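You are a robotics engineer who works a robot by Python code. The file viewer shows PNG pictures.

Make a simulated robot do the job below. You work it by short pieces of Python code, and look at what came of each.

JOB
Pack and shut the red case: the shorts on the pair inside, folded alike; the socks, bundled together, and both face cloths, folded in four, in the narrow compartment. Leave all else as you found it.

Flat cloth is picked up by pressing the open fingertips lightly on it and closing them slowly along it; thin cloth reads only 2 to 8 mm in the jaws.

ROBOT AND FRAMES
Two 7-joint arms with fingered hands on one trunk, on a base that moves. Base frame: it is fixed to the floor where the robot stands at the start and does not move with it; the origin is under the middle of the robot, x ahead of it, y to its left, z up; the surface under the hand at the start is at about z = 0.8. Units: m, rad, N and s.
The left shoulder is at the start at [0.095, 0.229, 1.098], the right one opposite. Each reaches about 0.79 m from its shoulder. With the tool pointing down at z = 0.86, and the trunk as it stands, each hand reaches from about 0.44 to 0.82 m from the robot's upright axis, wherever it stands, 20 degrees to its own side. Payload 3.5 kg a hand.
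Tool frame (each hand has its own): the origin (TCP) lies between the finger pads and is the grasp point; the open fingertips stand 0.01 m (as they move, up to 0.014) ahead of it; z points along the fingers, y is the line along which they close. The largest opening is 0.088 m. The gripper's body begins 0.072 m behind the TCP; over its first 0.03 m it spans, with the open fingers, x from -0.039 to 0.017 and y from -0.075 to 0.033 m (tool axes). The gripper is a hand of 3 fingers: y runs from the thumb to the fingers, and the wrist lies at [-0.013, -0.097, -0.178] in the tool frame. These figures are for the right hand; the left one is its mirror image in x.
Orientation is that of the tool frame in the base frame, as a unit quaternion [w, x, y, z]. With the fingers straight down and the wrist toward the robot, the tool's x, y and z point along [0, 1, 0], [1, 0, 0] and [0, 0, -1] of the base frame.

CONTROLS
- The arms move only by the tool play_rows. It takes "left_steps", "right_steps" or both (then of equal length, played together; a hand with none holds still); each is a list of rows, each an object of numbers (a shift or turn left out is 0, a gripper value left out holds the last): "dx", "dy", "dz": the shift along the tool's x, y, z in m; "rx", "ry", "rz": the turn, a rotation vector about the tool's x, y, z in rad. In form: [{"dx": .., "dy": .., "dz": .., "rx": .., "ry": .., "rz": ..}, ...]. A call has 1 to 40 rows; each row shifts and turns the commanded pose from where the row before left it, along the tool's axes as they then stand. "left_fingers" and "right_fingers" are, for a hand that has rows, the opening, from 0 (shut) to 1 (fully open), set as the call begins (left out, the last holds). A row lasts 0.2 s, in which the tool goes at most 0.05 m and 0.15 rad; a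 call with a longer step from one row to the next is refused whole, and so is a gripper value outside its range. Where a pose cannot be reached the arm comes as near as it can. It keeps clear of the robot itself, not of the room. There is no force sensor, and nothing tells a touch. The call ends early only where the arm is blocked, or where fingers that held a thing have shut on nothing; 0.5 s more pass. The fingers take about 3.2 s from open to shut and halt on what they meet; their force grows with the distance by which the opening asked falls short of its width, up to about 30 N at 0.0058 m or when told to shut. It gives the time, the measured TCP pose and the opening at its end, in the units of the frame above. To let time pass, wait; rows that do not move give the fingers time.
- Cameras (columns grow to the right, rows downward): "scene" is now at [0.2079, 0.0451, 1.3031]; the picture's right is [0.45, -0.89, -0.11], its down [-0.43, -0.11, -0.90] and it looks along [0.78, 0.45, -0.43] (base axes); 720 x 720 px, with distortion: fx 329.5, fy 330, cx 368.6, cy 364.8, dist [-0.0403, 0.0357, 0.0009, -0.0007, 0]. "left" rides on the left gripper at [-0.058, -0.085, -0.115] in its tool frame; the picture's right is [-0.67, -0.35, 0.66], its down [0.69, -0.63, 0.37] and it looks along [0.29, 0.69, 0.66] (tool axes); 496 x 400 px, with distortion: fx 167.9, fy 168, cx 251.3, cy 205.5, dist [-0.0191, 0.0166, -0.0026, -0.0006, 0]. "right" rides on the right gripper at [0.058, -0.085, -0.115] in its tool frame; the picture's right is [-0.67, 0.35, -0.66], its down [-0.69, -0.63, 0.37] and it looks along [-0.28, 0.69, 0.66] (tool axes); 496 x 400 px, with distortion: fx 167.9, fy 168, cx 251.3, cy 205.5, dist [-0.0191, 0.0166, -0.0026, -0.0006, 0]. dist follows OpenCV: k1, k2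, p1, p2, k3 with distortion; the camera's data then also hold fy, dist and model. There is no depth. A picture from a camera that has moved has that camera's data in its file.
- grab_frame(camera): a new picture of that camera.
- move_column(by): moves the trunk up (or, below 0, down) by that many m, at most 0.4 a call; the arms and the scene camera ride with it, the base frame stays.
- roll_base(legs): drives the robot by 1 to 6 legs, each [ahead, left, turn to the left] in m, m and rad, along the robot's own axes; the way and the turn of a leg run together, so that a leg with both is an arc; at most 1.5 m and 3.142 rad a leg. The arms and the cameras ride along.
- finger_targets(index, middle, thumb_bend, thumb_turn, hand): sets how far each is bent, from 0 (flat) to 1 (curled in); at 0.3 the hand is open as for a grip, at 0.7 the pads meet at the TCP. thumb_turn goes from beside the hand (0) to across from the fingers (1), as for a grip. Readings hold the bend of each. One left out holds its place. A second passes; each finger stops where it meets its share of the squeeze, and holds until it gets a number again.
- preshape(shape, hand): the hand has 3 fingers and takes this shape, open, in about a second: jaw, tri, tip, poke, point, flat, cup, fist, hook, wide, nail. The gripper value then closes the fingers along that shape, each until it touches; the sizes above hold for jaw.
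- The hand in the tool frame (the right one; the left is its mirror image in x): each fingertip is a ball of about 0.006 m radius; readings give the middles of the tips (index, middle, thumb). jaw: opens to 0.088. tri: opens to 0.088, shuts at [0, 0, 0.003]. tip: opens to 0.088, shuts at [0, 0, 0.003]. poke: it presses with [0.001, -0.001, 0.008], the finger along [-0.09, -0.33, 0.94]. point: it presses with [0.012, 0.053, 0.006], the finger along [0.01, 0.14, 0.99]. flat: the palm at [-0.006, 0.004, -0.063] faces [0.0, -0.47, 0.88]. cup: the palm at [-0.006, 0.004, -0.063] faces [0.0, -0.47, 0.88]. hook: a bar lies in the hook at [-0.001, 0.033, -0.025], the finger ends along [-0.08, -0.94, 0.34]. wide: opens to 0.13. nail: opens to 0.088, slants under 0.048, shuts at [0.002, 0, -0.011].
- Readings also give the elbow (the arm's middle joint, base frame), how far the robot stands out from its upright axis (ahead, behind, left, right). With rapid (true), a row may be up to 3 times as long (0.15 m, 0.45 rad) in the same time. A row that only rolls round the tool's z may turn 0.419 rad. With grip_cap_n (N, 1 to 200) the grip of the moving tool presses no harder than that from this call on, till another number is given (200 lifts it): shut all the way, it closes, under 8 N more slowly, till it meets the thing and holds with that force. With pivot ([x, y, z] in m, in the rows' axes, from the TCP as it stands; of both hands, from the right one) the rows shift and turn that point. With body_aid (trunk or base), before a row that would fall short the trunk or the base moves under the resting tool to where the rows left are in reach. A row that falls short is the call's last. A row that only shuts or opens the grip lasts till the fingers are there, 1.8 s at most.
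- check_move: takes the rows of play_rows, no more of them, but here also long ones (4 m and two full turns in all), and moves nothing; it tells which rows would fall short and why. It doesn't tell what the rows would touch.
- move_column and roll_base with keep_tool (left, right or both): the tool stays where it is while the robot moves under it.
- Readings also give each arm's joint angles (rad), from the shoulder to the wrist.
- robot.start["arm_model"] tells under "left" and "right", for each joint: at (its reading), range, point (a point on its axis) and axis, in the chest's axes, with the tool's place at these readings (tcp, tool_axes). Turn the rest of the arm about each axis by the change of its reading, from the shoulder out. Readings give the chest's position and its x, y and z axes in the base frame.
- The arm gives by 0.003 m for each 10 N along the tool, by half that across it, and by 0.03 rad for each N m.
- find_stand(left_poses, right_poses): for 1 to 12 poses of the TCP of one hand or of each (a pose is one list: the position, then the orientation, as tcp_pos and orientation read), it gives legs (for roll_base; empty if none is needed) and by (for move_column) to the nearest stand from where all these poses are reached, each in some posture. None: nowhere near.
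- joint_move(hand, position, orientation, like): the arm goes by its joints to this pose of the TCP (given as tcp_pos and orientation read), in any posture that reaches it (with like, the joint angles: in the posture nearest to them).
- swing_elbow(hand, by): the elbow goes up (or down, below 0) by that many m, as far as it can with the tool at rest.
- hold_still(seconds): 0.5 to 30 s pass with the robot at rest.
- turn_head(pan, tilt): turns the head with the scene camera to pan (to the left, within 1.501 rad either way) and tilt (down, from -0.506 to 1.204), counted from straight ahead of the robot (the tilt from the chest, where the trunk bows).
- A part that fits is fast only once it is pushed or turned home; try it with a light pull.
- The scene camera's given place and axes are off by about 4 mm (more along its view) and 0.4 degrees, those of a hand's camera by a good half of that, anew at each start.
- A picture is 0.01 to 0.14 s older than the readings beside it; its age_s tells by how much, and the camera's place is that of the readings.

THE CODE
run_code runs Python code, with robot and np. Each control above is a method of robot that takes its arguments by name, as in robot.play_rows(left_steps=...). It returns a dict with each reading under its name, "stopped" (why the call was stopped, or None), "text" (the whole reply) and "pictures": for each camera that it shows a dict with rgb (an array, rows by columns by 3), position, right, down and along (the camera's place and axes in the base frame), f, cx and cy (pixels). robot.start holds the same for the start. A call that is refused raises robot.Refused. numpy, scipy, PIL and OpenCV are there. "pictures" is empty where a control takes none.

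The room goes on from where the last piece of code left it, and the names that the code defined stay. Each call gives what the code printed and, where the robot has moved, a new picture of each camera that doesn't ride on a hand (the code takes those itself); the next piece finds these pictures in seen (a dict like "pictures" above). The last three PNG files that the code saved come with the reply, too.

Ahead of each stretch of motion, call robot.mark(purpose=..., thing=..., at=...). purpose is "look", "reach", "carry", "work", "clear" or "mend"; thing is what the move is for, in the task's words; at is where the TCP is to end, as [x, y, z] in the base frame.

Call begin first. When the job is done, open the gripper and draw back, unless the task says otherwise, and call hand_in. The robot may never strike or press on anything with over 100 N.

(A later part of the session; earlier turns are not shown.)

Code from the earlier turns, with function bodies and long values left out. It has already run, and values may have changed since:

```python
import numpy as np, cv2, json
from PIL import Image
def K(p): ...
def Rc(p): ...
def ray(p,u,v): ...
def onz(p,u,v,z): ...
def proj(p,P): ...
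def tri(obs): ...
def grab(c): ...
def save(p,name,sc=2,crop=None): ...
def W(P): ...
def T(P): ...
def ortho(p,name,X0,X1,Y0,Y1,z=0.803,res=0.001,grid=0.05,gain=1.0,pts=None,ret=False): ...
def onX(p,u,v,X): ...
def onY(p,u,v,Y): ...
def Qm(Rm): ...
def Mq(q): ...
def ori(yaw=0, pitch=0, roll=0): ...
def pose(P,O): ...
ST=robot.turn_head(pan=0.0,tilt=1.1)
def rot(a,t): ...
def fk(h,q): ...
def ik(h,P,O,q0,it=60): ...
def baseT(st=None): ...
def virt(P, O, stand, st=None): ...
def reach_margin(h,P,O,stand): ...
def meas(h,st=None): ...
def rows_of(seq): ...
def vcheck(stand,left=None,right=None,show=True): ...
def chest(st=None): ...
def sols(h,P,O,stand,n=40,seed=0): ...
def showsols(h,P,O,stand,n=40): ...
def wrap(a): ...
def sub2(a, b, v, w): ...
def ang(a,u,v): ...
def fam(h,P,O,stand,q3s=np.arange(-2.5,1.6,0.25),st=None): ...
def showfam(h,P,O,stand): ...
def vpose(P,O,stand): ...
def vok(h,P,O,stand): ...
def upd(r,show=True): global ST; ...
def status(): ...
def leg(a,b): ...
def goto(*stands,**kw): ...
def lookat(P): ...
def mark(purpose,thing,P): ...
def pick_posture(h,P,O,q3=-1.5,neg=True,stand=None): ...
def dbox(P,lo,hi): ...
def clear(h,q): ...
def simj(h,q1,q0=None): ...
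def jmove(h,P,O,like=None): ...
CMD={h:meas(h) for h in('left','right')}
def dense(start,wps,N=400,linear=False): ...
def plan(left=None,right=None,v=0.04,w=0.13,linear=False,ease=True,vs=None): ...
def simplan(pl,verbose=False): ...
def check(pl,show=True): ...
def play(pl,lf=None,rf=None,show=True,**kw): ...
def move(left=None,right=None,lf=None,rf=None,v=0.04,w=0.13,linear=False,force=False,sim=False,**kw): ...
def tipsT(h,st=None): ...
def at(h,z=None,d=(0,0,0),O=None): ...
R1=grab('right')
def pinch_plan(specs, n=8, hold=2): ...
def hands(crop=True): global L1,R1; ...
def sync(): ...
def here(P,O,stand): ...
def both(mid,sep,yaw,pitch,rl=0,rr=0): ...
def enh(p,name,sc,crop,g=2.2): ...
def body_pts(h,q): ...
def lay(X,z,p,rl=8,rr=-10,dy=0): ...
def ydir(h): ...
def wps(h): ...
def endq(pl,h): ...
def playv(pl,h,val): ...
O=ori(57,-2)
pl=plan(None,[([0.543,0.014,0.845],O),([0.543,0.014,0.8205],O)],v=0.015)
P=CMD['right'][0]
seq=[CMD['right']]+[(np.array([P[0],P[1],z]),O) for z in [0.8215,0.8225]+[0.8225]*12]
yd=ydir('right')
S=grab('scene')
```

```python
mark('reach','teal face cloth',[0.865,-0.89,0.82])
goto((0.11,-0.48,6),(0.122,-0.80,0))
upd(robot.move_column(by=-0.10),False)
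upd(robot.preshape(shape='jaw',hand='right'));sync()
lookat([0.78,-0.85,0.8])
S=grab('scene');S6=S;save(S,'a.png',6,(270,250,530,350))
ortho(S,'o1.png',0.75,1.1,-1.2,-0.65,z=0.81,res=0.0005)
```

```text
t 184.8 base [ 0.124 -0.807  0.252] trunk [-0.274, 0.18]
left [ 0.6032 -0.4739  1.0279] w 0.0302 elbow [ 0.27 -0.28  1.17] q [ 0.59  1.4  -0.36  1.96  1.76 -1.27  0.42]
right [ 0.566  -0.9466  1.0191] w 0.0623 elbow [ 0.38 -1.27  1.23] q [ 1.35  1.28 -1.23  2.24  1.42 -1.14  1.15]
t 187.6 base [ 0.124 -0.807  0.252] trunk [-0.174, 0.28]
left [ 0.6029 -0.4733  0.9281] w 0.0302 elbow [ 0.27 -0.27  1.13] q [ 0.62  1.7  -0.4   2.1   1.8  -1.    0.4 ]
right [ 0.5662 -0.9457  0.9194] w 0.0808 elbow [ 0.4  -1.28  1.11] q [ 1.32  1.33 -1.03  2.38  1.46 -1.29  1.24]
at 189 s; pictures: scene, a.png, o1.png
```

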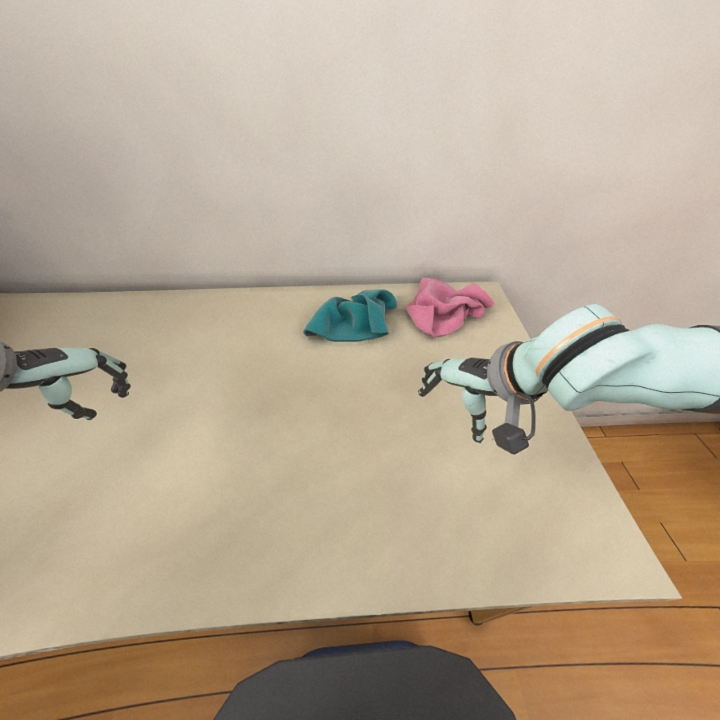

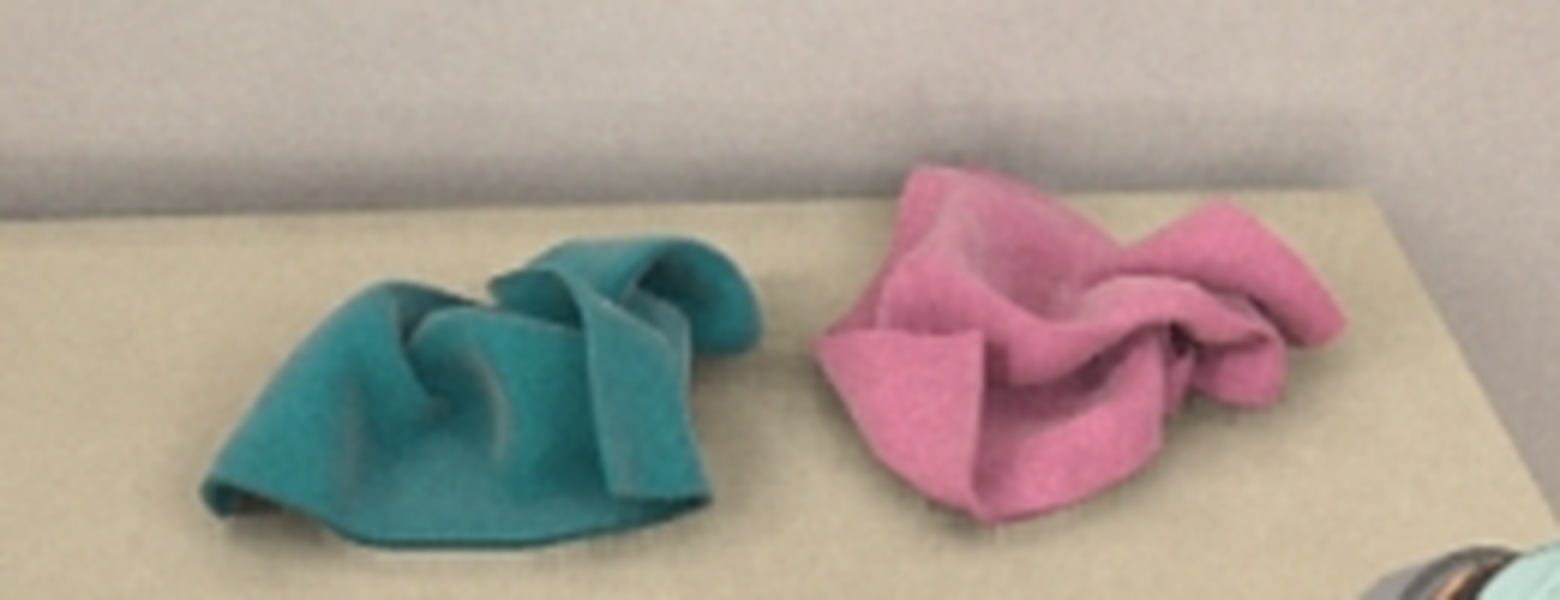

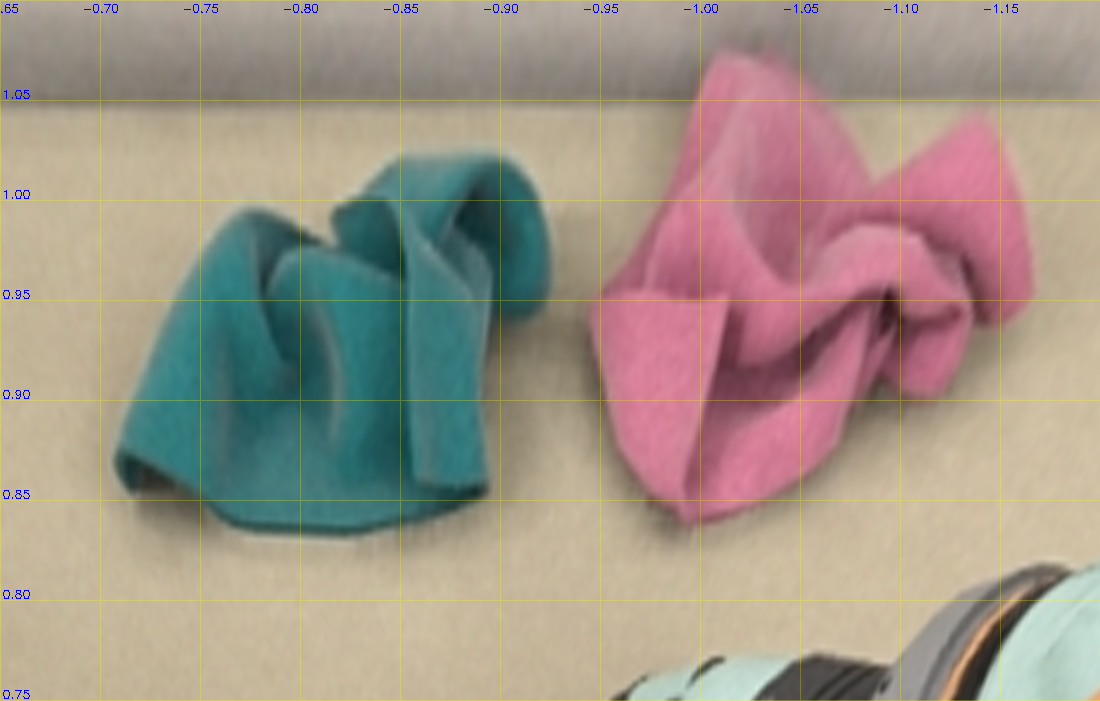

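```python
OL=ori(-78,0,33);OR=ori(78,0,-33)
Lw=[([0.74,-0.64,0.92],ori(-55,0,20)),([0.825,-0.715,0.885],OL)]
Rw=[([0.72,-0.93,0.92],ori(58,0,-18)),([0.825,-0.89,0.885],OR)]
move(Lw,Rw,0.05,0.05,sim=True)
L1=grab('left');R1=grab('right');save(L1,'left.png',4,(190,90,420,340));save(R1,'right.png',4,(76,90,306,340))
S=grab('scene')
```

```text
left rows 10 clear {'lid': 0.394, 'case': 0.217, 'wall': 0.231, 'tab': 0.147} err 0.0002 q [ 1.27  0.62 -0.74  1.24  1.43 -1.09 -0.57]
right rows 10 clear {'lid': 0.738, 'case': 0.738, 'wall': 0.226, 'tab': 0.147} err 0.0002 q [ 1.4   0.73 -1.02  1.26  1.52 -0.9  -0.52]
left [ 0.8247 -0.7164  0.8852] err mm [-0.3 -1.4  0.2] rot 0.006 w 0.049 elb [ 0.49 -0.47  1.  ] q [ 1.28  0.64 -0.76  1.28  1.42 -1.08 -0.54]
right [ 0.8248 -0.8908  0.8851] err mm [-0.2 -0.8  0.1] rot 0.006 w 0.0511 elb [ 0.5  -1.15  1.04] q [ 1.39  0.74 -1.02  1.3   1.5  -0.91 -0.48]
at 193 s; pictures: scene, left.png, right.png
```

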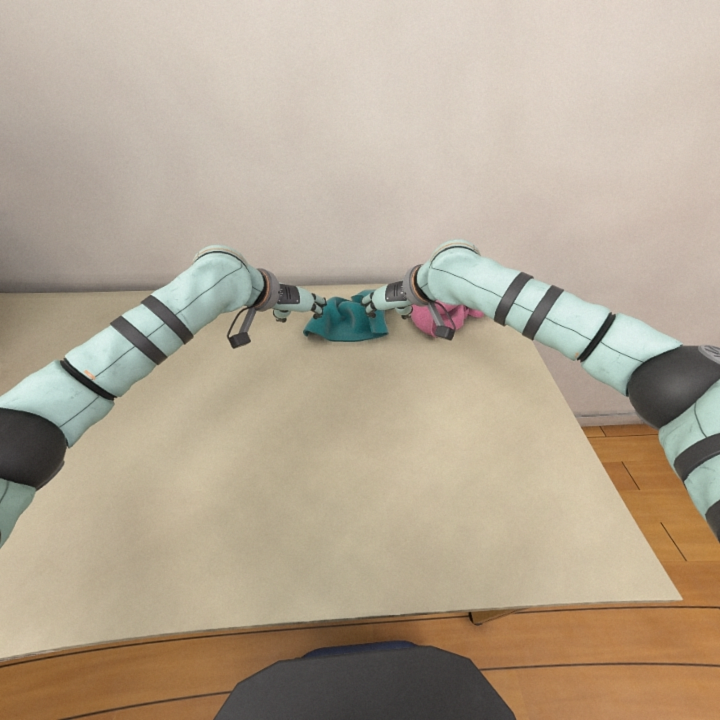

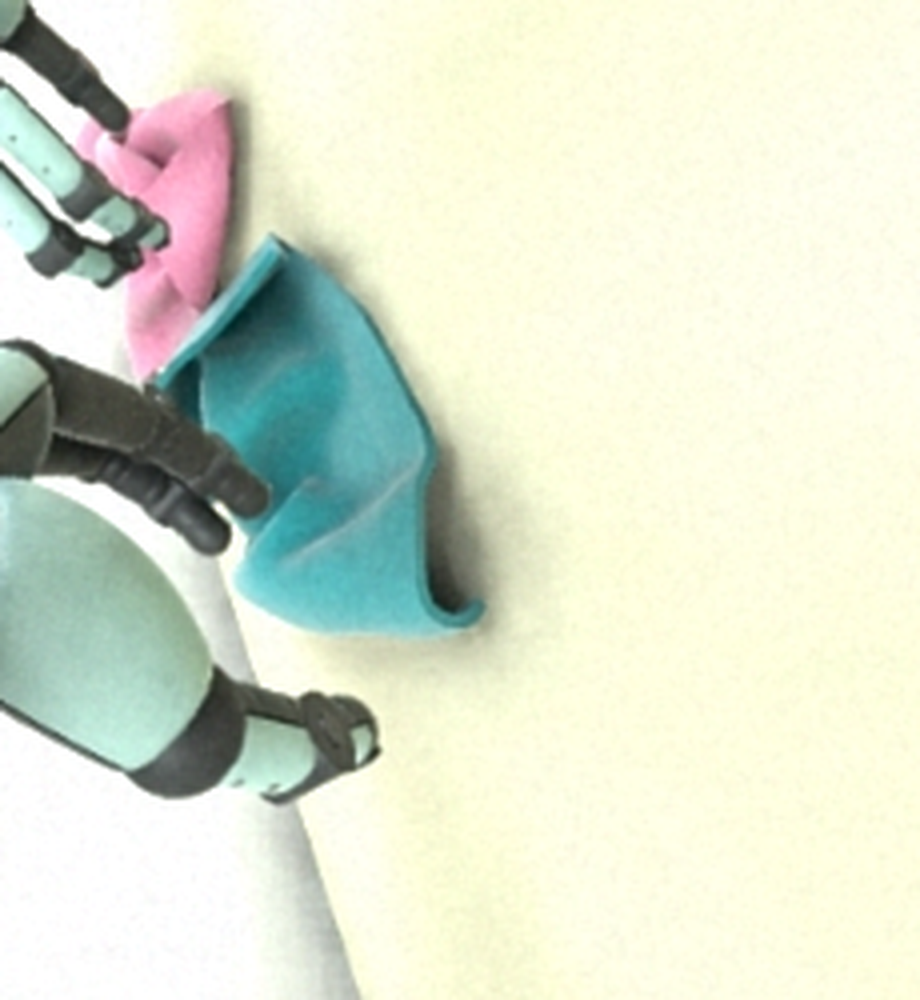

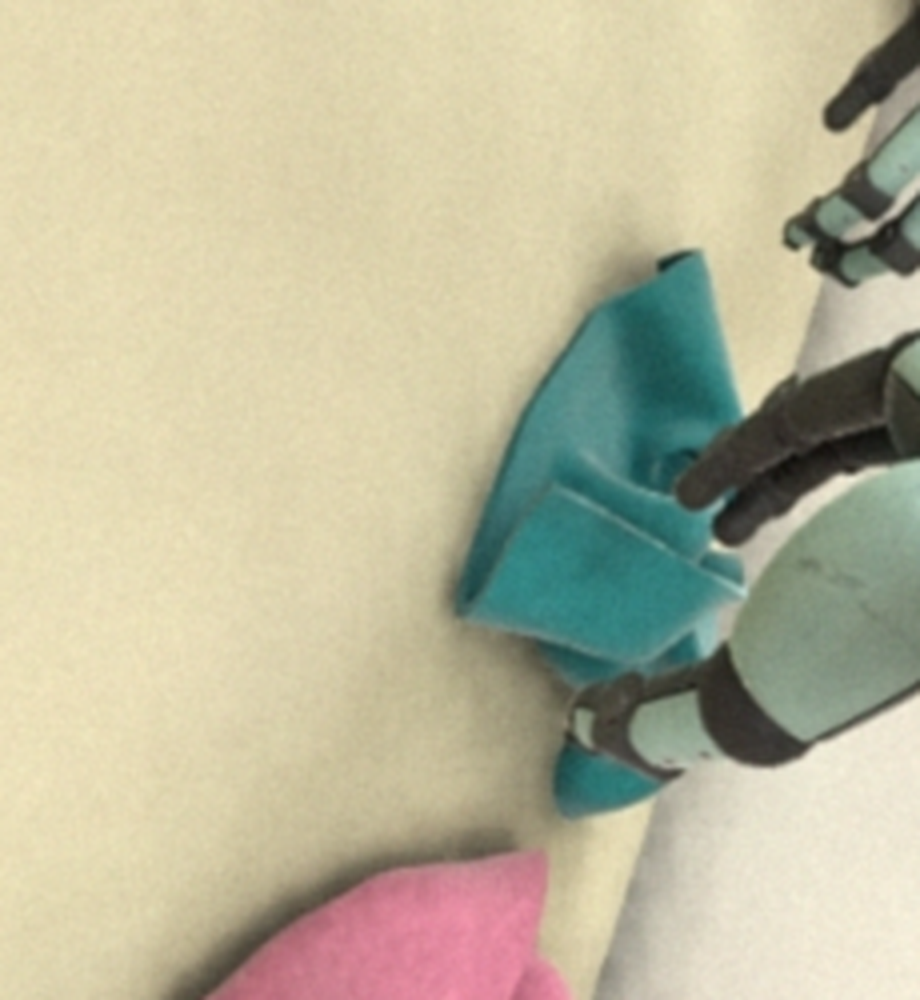

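```python
def lp(u,v): return (L1,190+u/4-0.5,90+v/4-0.5)
def rp(u,v): return (R1,76+u/4-0.5,90+v/4-0.5)
def sp(u,v): return (S6,270+u/6-0.5,250+v/6-0.5)
for nm,o_ in dict(Lcorner=[lp(484,605),rp(662,262),sp(222,515)],archtop=[lp(432,610),rp(698,252),sp(208,478)],archfoot=[lp(432,450),rp(595,310),sp(345,535)],Rcorner=[lp(272,238),rp(553,483),sp(612,493)],Rfold=[rp(465,612),sp(710,495)],flapfar=[rp(700,565),sp(585,345)]).items():
    X,e=tri(o_);print(nm,T(X),e)
print(tipsT('left'),tipsT('right'))
```

```text
Lcorner [ 0.8602 -0.715   0.8033] [0.0033, 0.0016, 0.0018]
archtop [ 0.8568 -0.7145  0.8238] [0.0028, 0.001, 0.0031]
archfoot [ 0.8464 -0.7644  0.8011] [0.0036, 0.0033, 0.0061]
Rcorner [ 0.8302 -0.8588  0.8342] [0.0037, 0.0029, 0.0042]
Rfold [ 0.8591 -0.8942  0.8061] [0.0022, 0.0022]
flapfar [ 0.8896 -0.8494  0.8576] [0.0015, 0.0015]
[[ 0.8297 -0.7465  0.8791]
 [ 0.8412 -0.7446  0.8887]
 [ 0.8187 -0.6849  0.8833]] [[ 0.8297 -0.8595  0.879 ]
 [ 0.8405 -0.8627  0.8877]
 [ 0.8203 -0.9214  0.8831]]
at 193 s; pictures: none, as the robot has not moved
```

```python
OL=ori(-84,0,33);OR=ori(84,0,-33)
Lw=[([0.862,-0.714,0.85],OL),([0.87,-0.714,0.8135],OL)]
Rw=[([0.848,-0.882,0.86],OR),([0.857,-0.882,0.826],OR)]
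move(Lw,Rw,0.038,0.07,v=0.016,sim=True)
print(tipsT('left'),tipsT('right'))
hands()
```

```text
left rows 7 clear {'lid': 0.446, 'case': 0.342, 'wall': 0.187, 'tab': 0.076} err 0.0002 q [ 1.33  0.41 -0.68  0.69  1.64 -0.96 -1.21]
right rows 7 clear {'lid': 0.739, 'case': 0.739, 'wall': 0.2, 'tab': 0.088} err 0.0001 q [ 1.36  0.53 -0.95  0.88  1.72 -0.85 -1.03]
left [ 0.8702 -0.7148  0.814 ] err mm [ 0.2 -0.8  0.5] rot 0.001 w 0.0382 elb [ 0.5  -0.53  0.99] q [ 1.32  0.42 -0.68  0.73  1.62 -0.97 -1.17]
right [ 0.8569 -0.8824  0.8264] err mm [-0.1 -0.4  0.4] rot 0.005 w 0.0729 elb [ 0.5  -1.1   1.01] q [ 1.35  0.55 -0.94  0.92  1.69 -0.85 -0.99]
[[ 0.8706 -0.7396  0.8077]
 [ 0.8823 -0.7384  0.8176]
 [ 0.8686 -0.6894  0.8131]] [[ 0.8597 -0.8411  0.821 ]
 [ 0.8718 -0.8427  0.8279]
 [ 0.8538 -0.9242  0.8244]]
at 196 s; pictures: scene, hands.png
```

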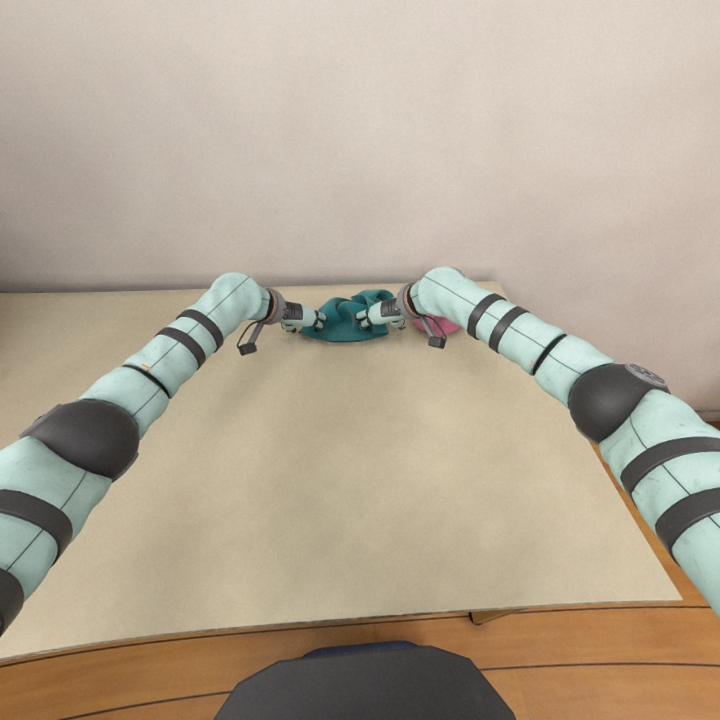

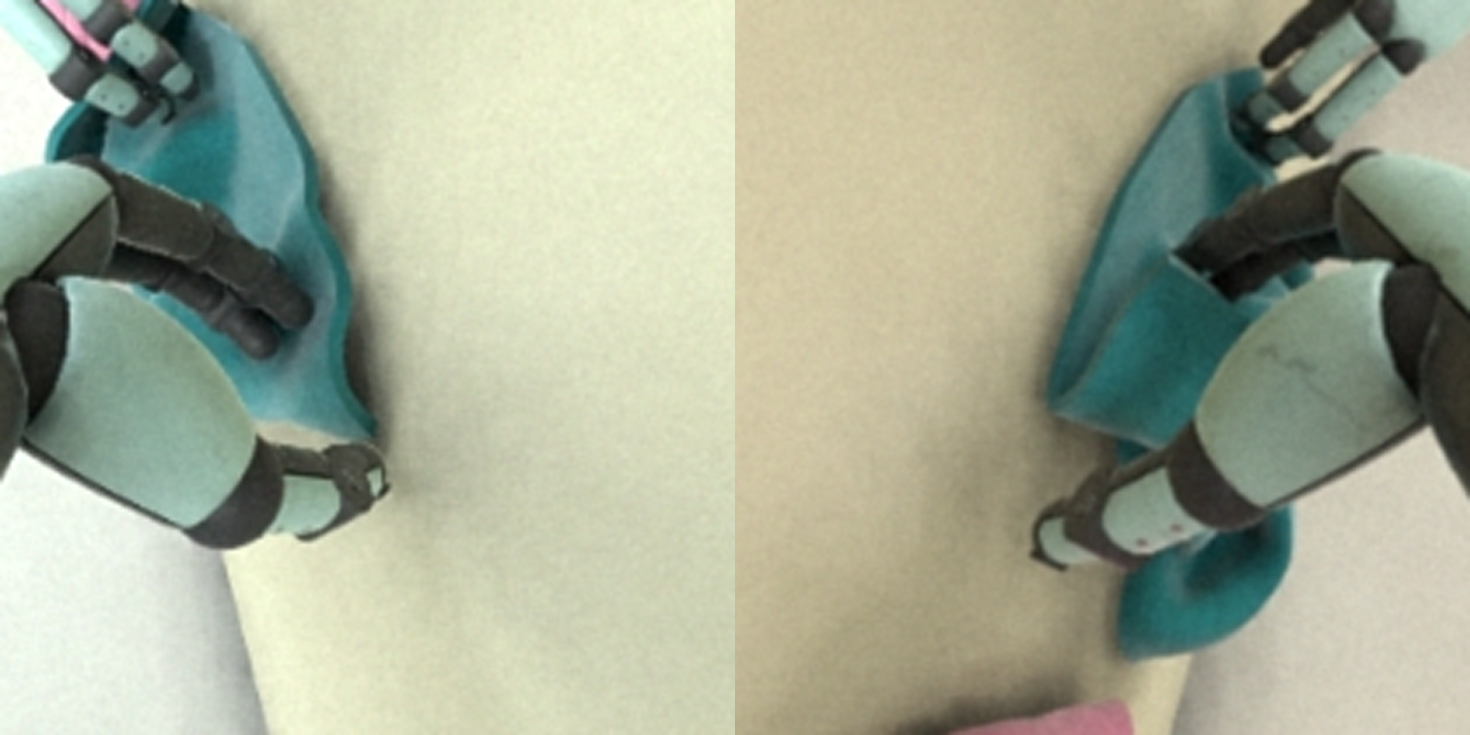

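```python
pl=pinch_plan({'left':at('left',0.8125,(0,-0.006,0),ori(-84,5,30)),'right':at('right',0.825,(0,-0.004,0))},n=10,hold=4);play(pl,0,0)
print(ST['left_fingertips'],ST['right_fingertips'])
hands();Image.open('hands.png').save('h0.png')
mark('work','teal face cloth',[0.74,-0.89,0.98])
move([([0.84,-0.715,0.87],ori(-84,0,28)),([0.79,-0.71,0.93],ori(-84,0,20))],[([0.835,-0.887,0.875],ori(84,0,-28)),([0.79,-0.89,0.93],ori(84,0,-20))],v=0.03)
hands(False)
```

```text
left [ 0.8709 -0.721   0.8133] err mm [ 0.9 -1.   0.8] rot 0.003 w 0.0 elb [ 0.5  -0.55  0.99] q [ 1.33  0.38 -0.61  0.63  1.72 -1.   -1.26]
right [ 0.8568 -0.8863  0.8254] err mm [-0.2 -0.3  0.4] rot 0.005 w 0.0 elb [ 0.5  -1.11  1.01] q [ 1.35  0.55 -0.94  0.92  1.69 -0.86 -1.  ]
[[-0.0052, 0.0022, 0.0022], [0.0094, 0.0008, 0.004], [0.0007, -0.012, 0.0029]] [[0.0047, 0.0008, 0.0025], [-0.0086, 0.0005, 0.0042], [-0.0003, -0.0124, 0.0031]]
left [ 0.7893 -0.7111  0.9302] err mm [-0.7 -1.1  0.2] rot 0.004 w 0.0 elb [ 0.49 -0.47  1.03] q [ 1.36  0.69 -0.7   1.25  1.82 -1.4  -0.51]
right [ 0.7897 -0.8906  0.9303] err mm [-0.3 -0.6  0.3] rot 0.002 w 0.0 elb [ 0.5  -1.16  1.07] q [ 1.48  0.78 -0.97  1.27  1.94 -1.2  -0.54]
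at 201 s; pictures: scene, h0.png, hands.png
```

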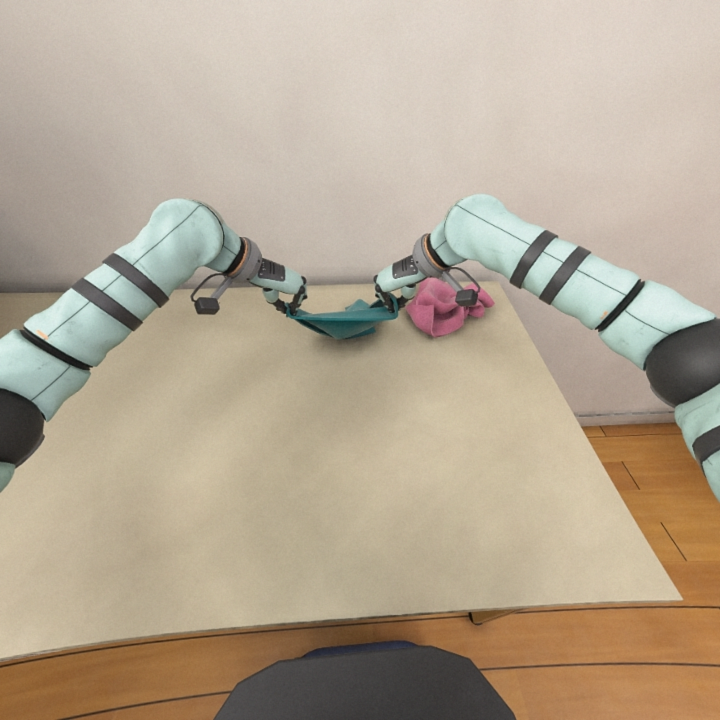

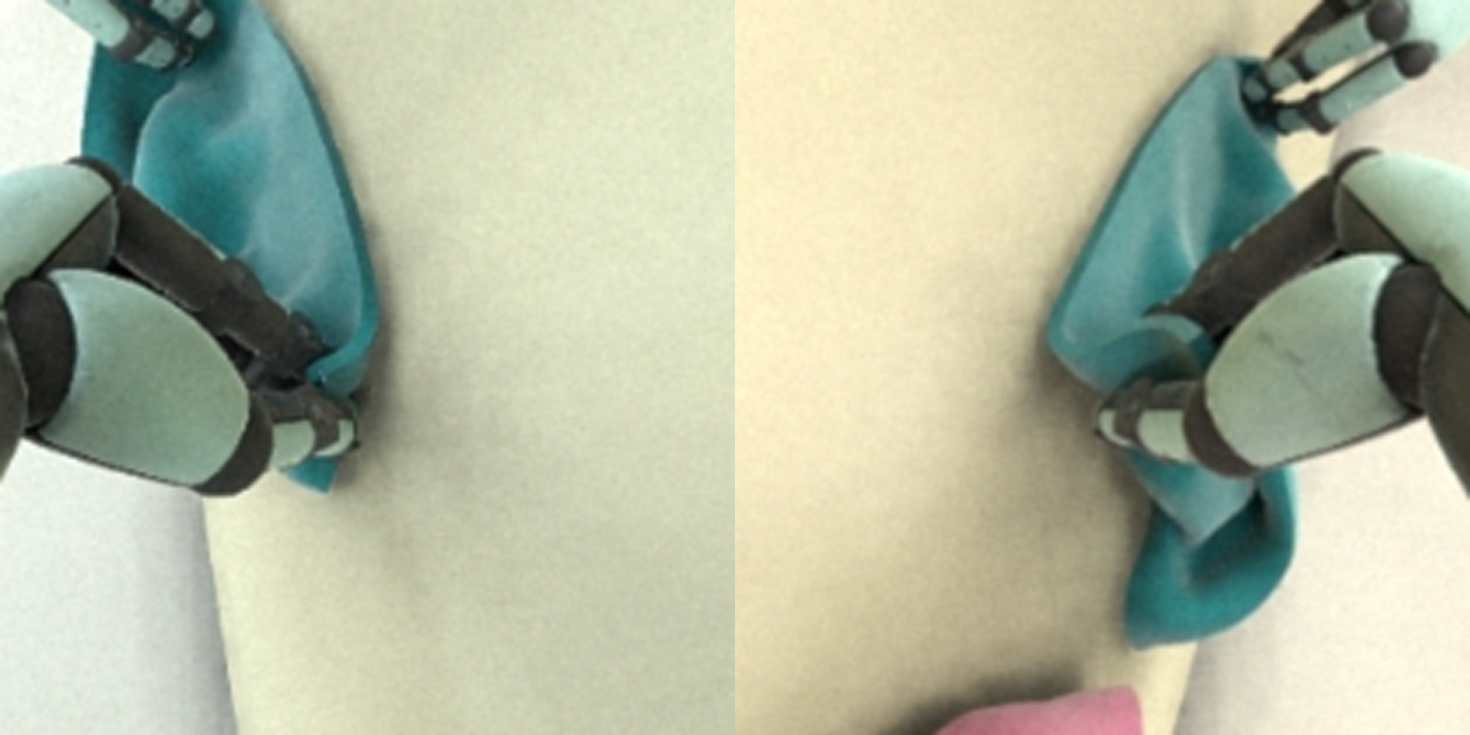

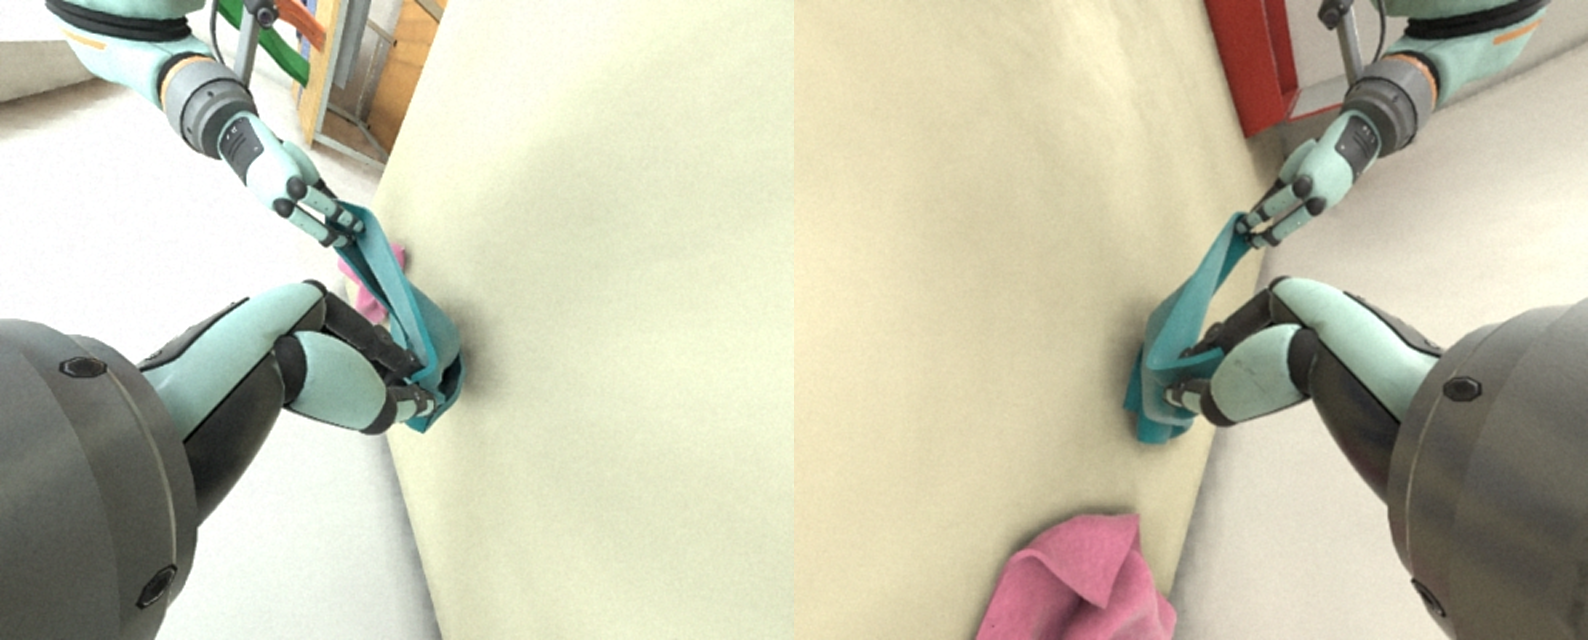

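```python
move([([0.75,-0.705,1.02],ori(-84,0,12)),([0.72,-0.703,1.075],ori(-84,4,8))],[([0.75,-0.89,1.02],ori(84,0,-12)),([0.72,-0.892,1.075],ori(84,4,-8))],v=0.035,sim=True)
hands(False)
S=grab('scene');save(S,'a.png',4,(220,170,480,400))
```

```text
left rows 6 clear {'lid': 0.43, 'case': 0.339, 'wall': 0.273, 'tab': 0.191} err 0.0001 q [ 1.58  0.85 -0.68  1.33  2.29 -1.72 -0.15]
right rows 6 clear {'lid': 0.759, 'case': 0.763, 'wall': 0.273, 'tab': 0.222} err 0.0001 q [ 1.7   0.92 -0.94  1.35  2.37 -1.52 -0.24]
left [ 0.7192 -0.7045  1.0754] err mm [-0.8 -1.5  0.4] rot 0.003 w 0.0 elb [ 0.49 -0.44  1.11] q [ 1.58  0.86 -0.68  1.35  2.29 -1.72 -0.13]
right [ 0.7188 -0.8916  1.0752] err mm [-1.2  0.4  0.2] rot 0.004 w 0.0 elb [ 0.49 -1.18  1.15] q [ 1.71  0.94 -0.94  1.38  2.37 -1.51 -0.22]
at 204 s; pictures: scene, hands.png, a.png
```

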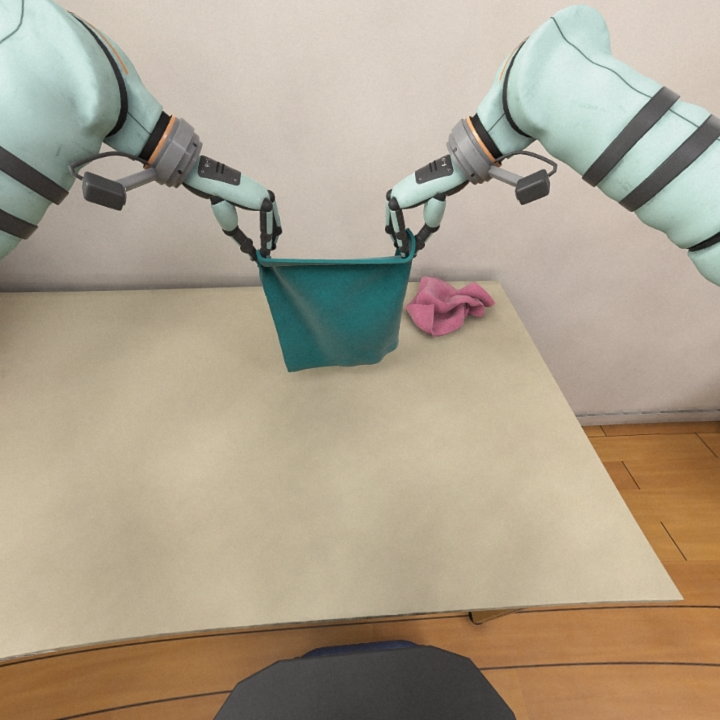

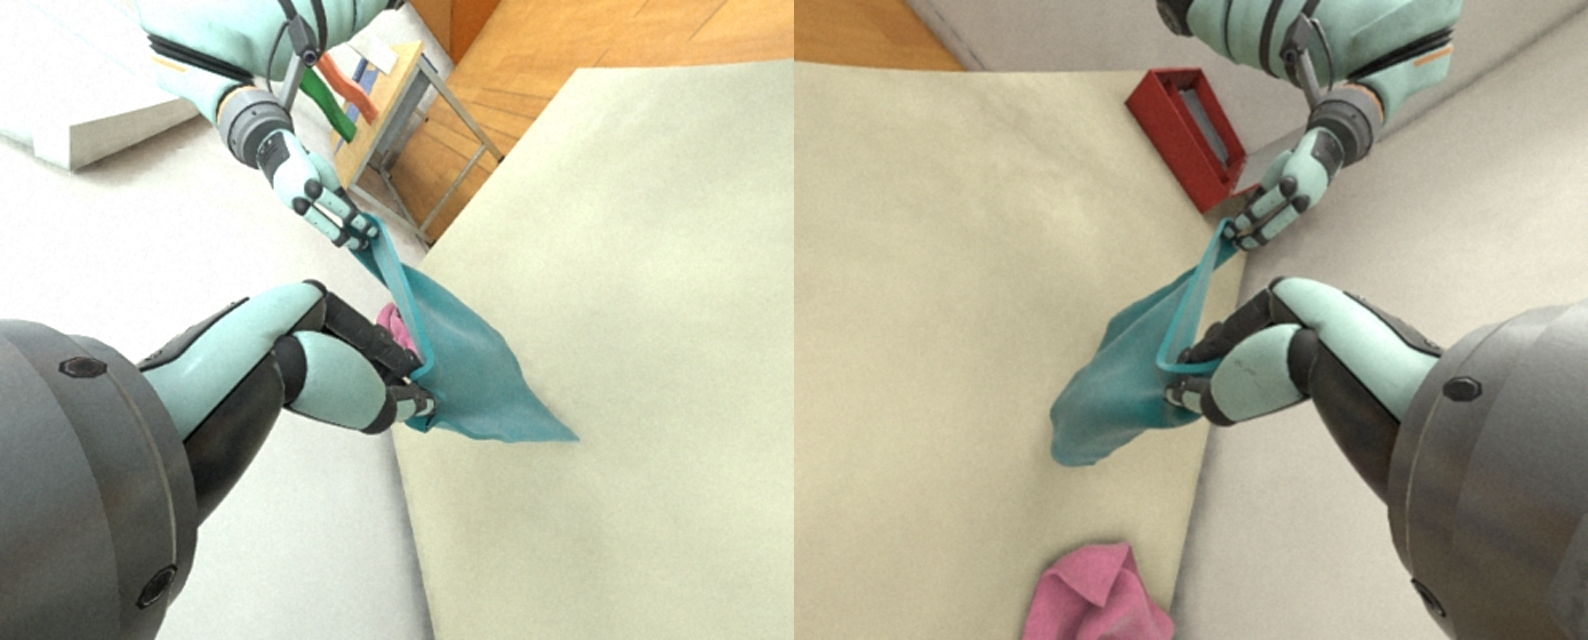

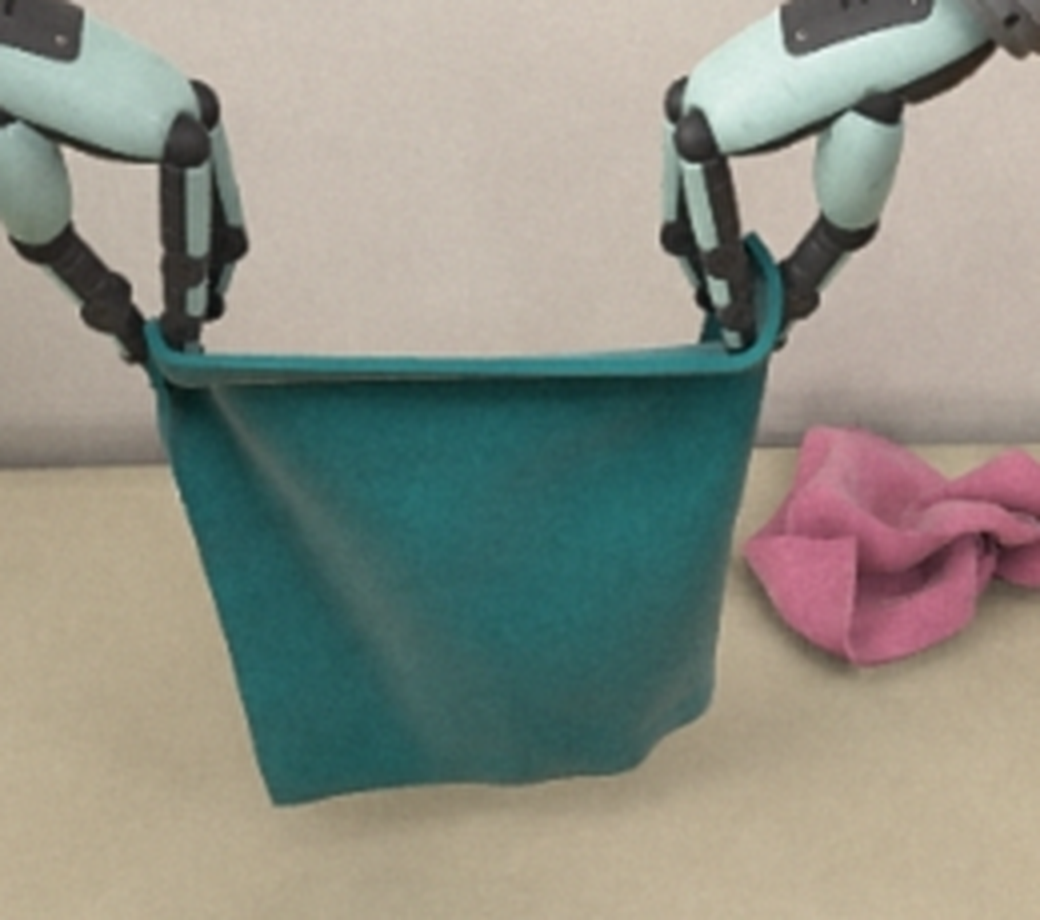

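```python
def pair(X,z,Yc,sep,yaw,pitch,roll): return ([X,Yc+sep/2,z],ori(-yaw,pitch,roll)),([X,Yc-sep/2,z],ori(yaw,pitch,-roll))
w=[pair(0.765,1.04,-0.797,0.19,82,8,12),pair(0.70,0.96,-0.797,0.192,82,12,10),pair(0.60,0.875,-0.797,0.194,82,16,4),pair(0.505,0.822,-0.797,0.194,82,18,0)]
move([a[0] for a in w],[a[1] for a in w],v=0.035,sim=True)
hands(False)
S=grab('scene');ortho(S,'o1.png',0.42,0.85,-1.02,-0.58,z=0.805,res=0.0005)
```

```text
left rows 13 clear {'lid': 0.414, 'case': 0.215, 'wall': 0.282, 'tab': 0.072} err 0.0001 q [ 0.51  0.99 -0.51  2.21  1.8  -1.06 -0.32]
right rows 13 clear {'lid': 0.77, 'case': 0.774, 'wall': 0.282, 'tab': 0.072} err 0.0002 q [ 0.81  1.19 -0.92  2.24  1.71 -0.68 -0.31]
left [ 0.5038 -0.7009  0.8223] err mm [-1.2 -0.9  0.3] rot 0.003 w 0.0 elb [ 0.32 -0.33  0.94] q [ 0.53  1.03 -0.56  2.22  1.79 -1.01 -0.32]
right [ 0.5046 -0.893   0.823 ] err mm [-0.4  1.   1. ] rot 0.006 w 0.0 elb [ 0.36 -1.29  1.  ] q [ 0.8   1.19 -0.92  2.25  1.69 -0.68 -0.28]
at 210 s; pictures: scene, hands.png, o1.png
```

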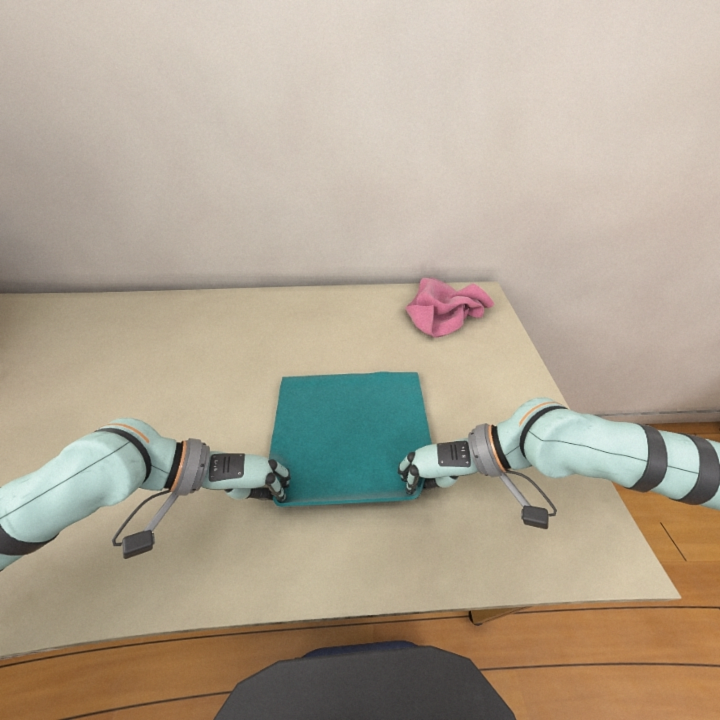

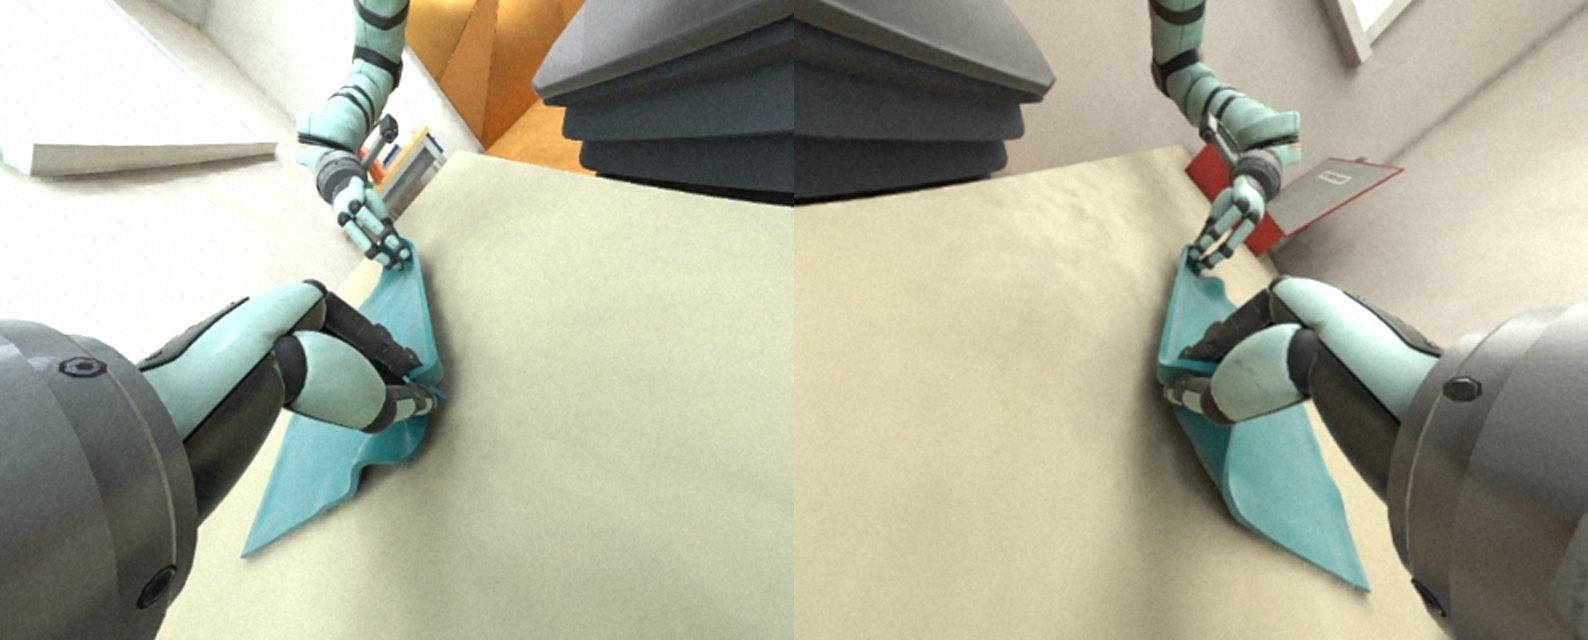

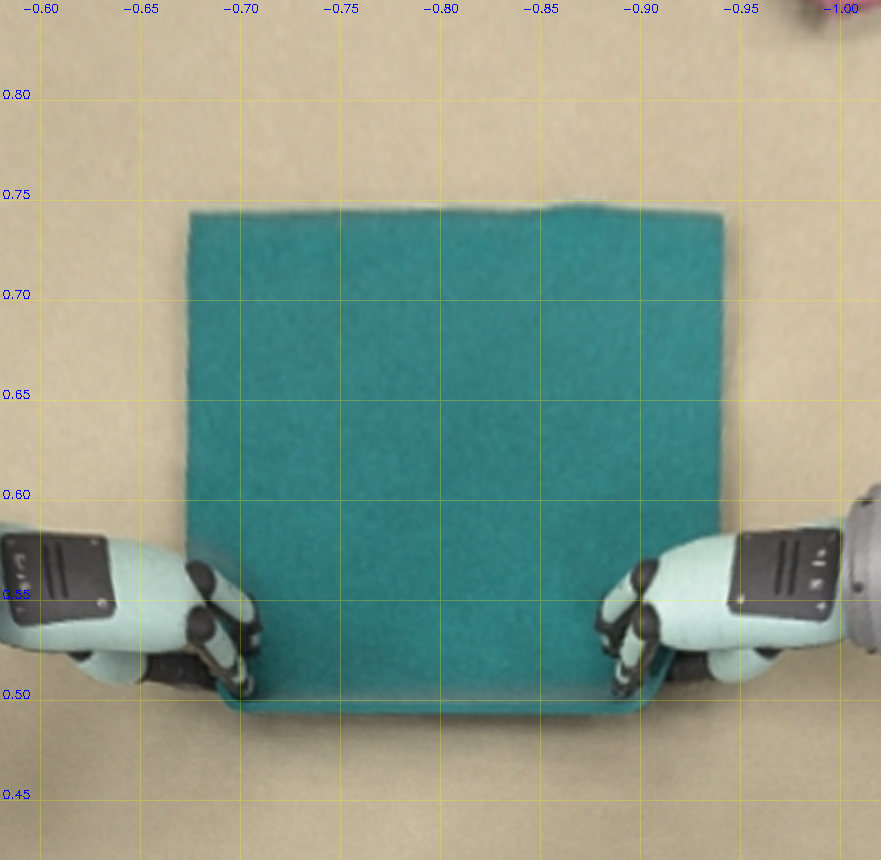

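```python
mark('clear','teal face cloth',[0.51,-0.94,0.86])
pl=pinch_plan({'left':at('left',0.824,(0,0.02,0),ori(-82,6,0)),'right':at('right',0.824,(0,-0.025,0),ori(82,6,0))},n=6,hold=1);play(pl,0.036,0.036)
mark('reach','teal face cloth',[0.722,-0.915,0.81])
Lw=[([0.505,-0.66,0.85],ori(-80,4,0)),([0.60,-0.66,0.91],ori(-45,2,0)),([0.705,-0.695,0.865],ori(-4,1,2))]
Rw=[([0.505,-0.945,0.85],ori(80,4,0)),([0.60,-0.95,0.91],ori(45,2,0)),([0.705,-0.92,0.865],ori(4,1,0))]
move(Lw,Rw,sim=True)
hands(False)
S=grab('scene');ortho(S,'o1.png',0.42,0.85,-1.02,-0.58,z=0.805,res=0.0005)
ortho(L1,'o2.png',0.6,0.8,-0.98,-0.63,z=0.805,res=0.0005)
```

```text
left [ 0.505  -0.68    0.8236] err mm [ 0.   0.  -0.4] rot 0.004 w 0.0369 elb [ 0.34 -0.32  0.97] q [ 0.67  1.1  -0.64  2.25  1.75 -1.18 -0.09]
right [ 0.5049 -0.9187  0.8235] err mm [-0.1  0.3 -0.5] rot 0.002 w 0.0369 elb [ 0.38 -1.29  1.03] q [ 0.94  1.24 -0.98  2.27  1.68 -0.88 -0.07]
left rows 13 clear {'lid': 0.419, 'case': 0.202, 'wall': 0.327, 'tab': 0.108} err 0.0002 q [ 1.22  0.78 -0.92  1.81  1.21 -1.74  1.61]
right rows 13 clear {'lid': 0.784, 'case': 0.762, 'wall': 0.326, 'tab': 0.107} err 0.0002 q [ 1.36  0.9  -1.12  1.83  1.24 -1.56  1.67]
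left [ 0.7047 -0.6956  0.8647] err mm [-0.3 -0.6 -0.3] rot 0.006 w 0.0369 elb [ 0.47 -0.43  1.  ] q [ 1.23  0.78 -0.92  1.83  1.22 -1.77  1.62]
right [ 0.7043 -0.9202  0.8645] err mm [-0.7 -0.2 -0.5] rot 0.005 w 0.0367 elb [ 0.47 -1.2   1.05] q [ 1.35  0.91 -1.11  1.86  1.24 -1.57  1.69]
at 216 s; pictures: scene, hands.png, o1.png, o2.png
```

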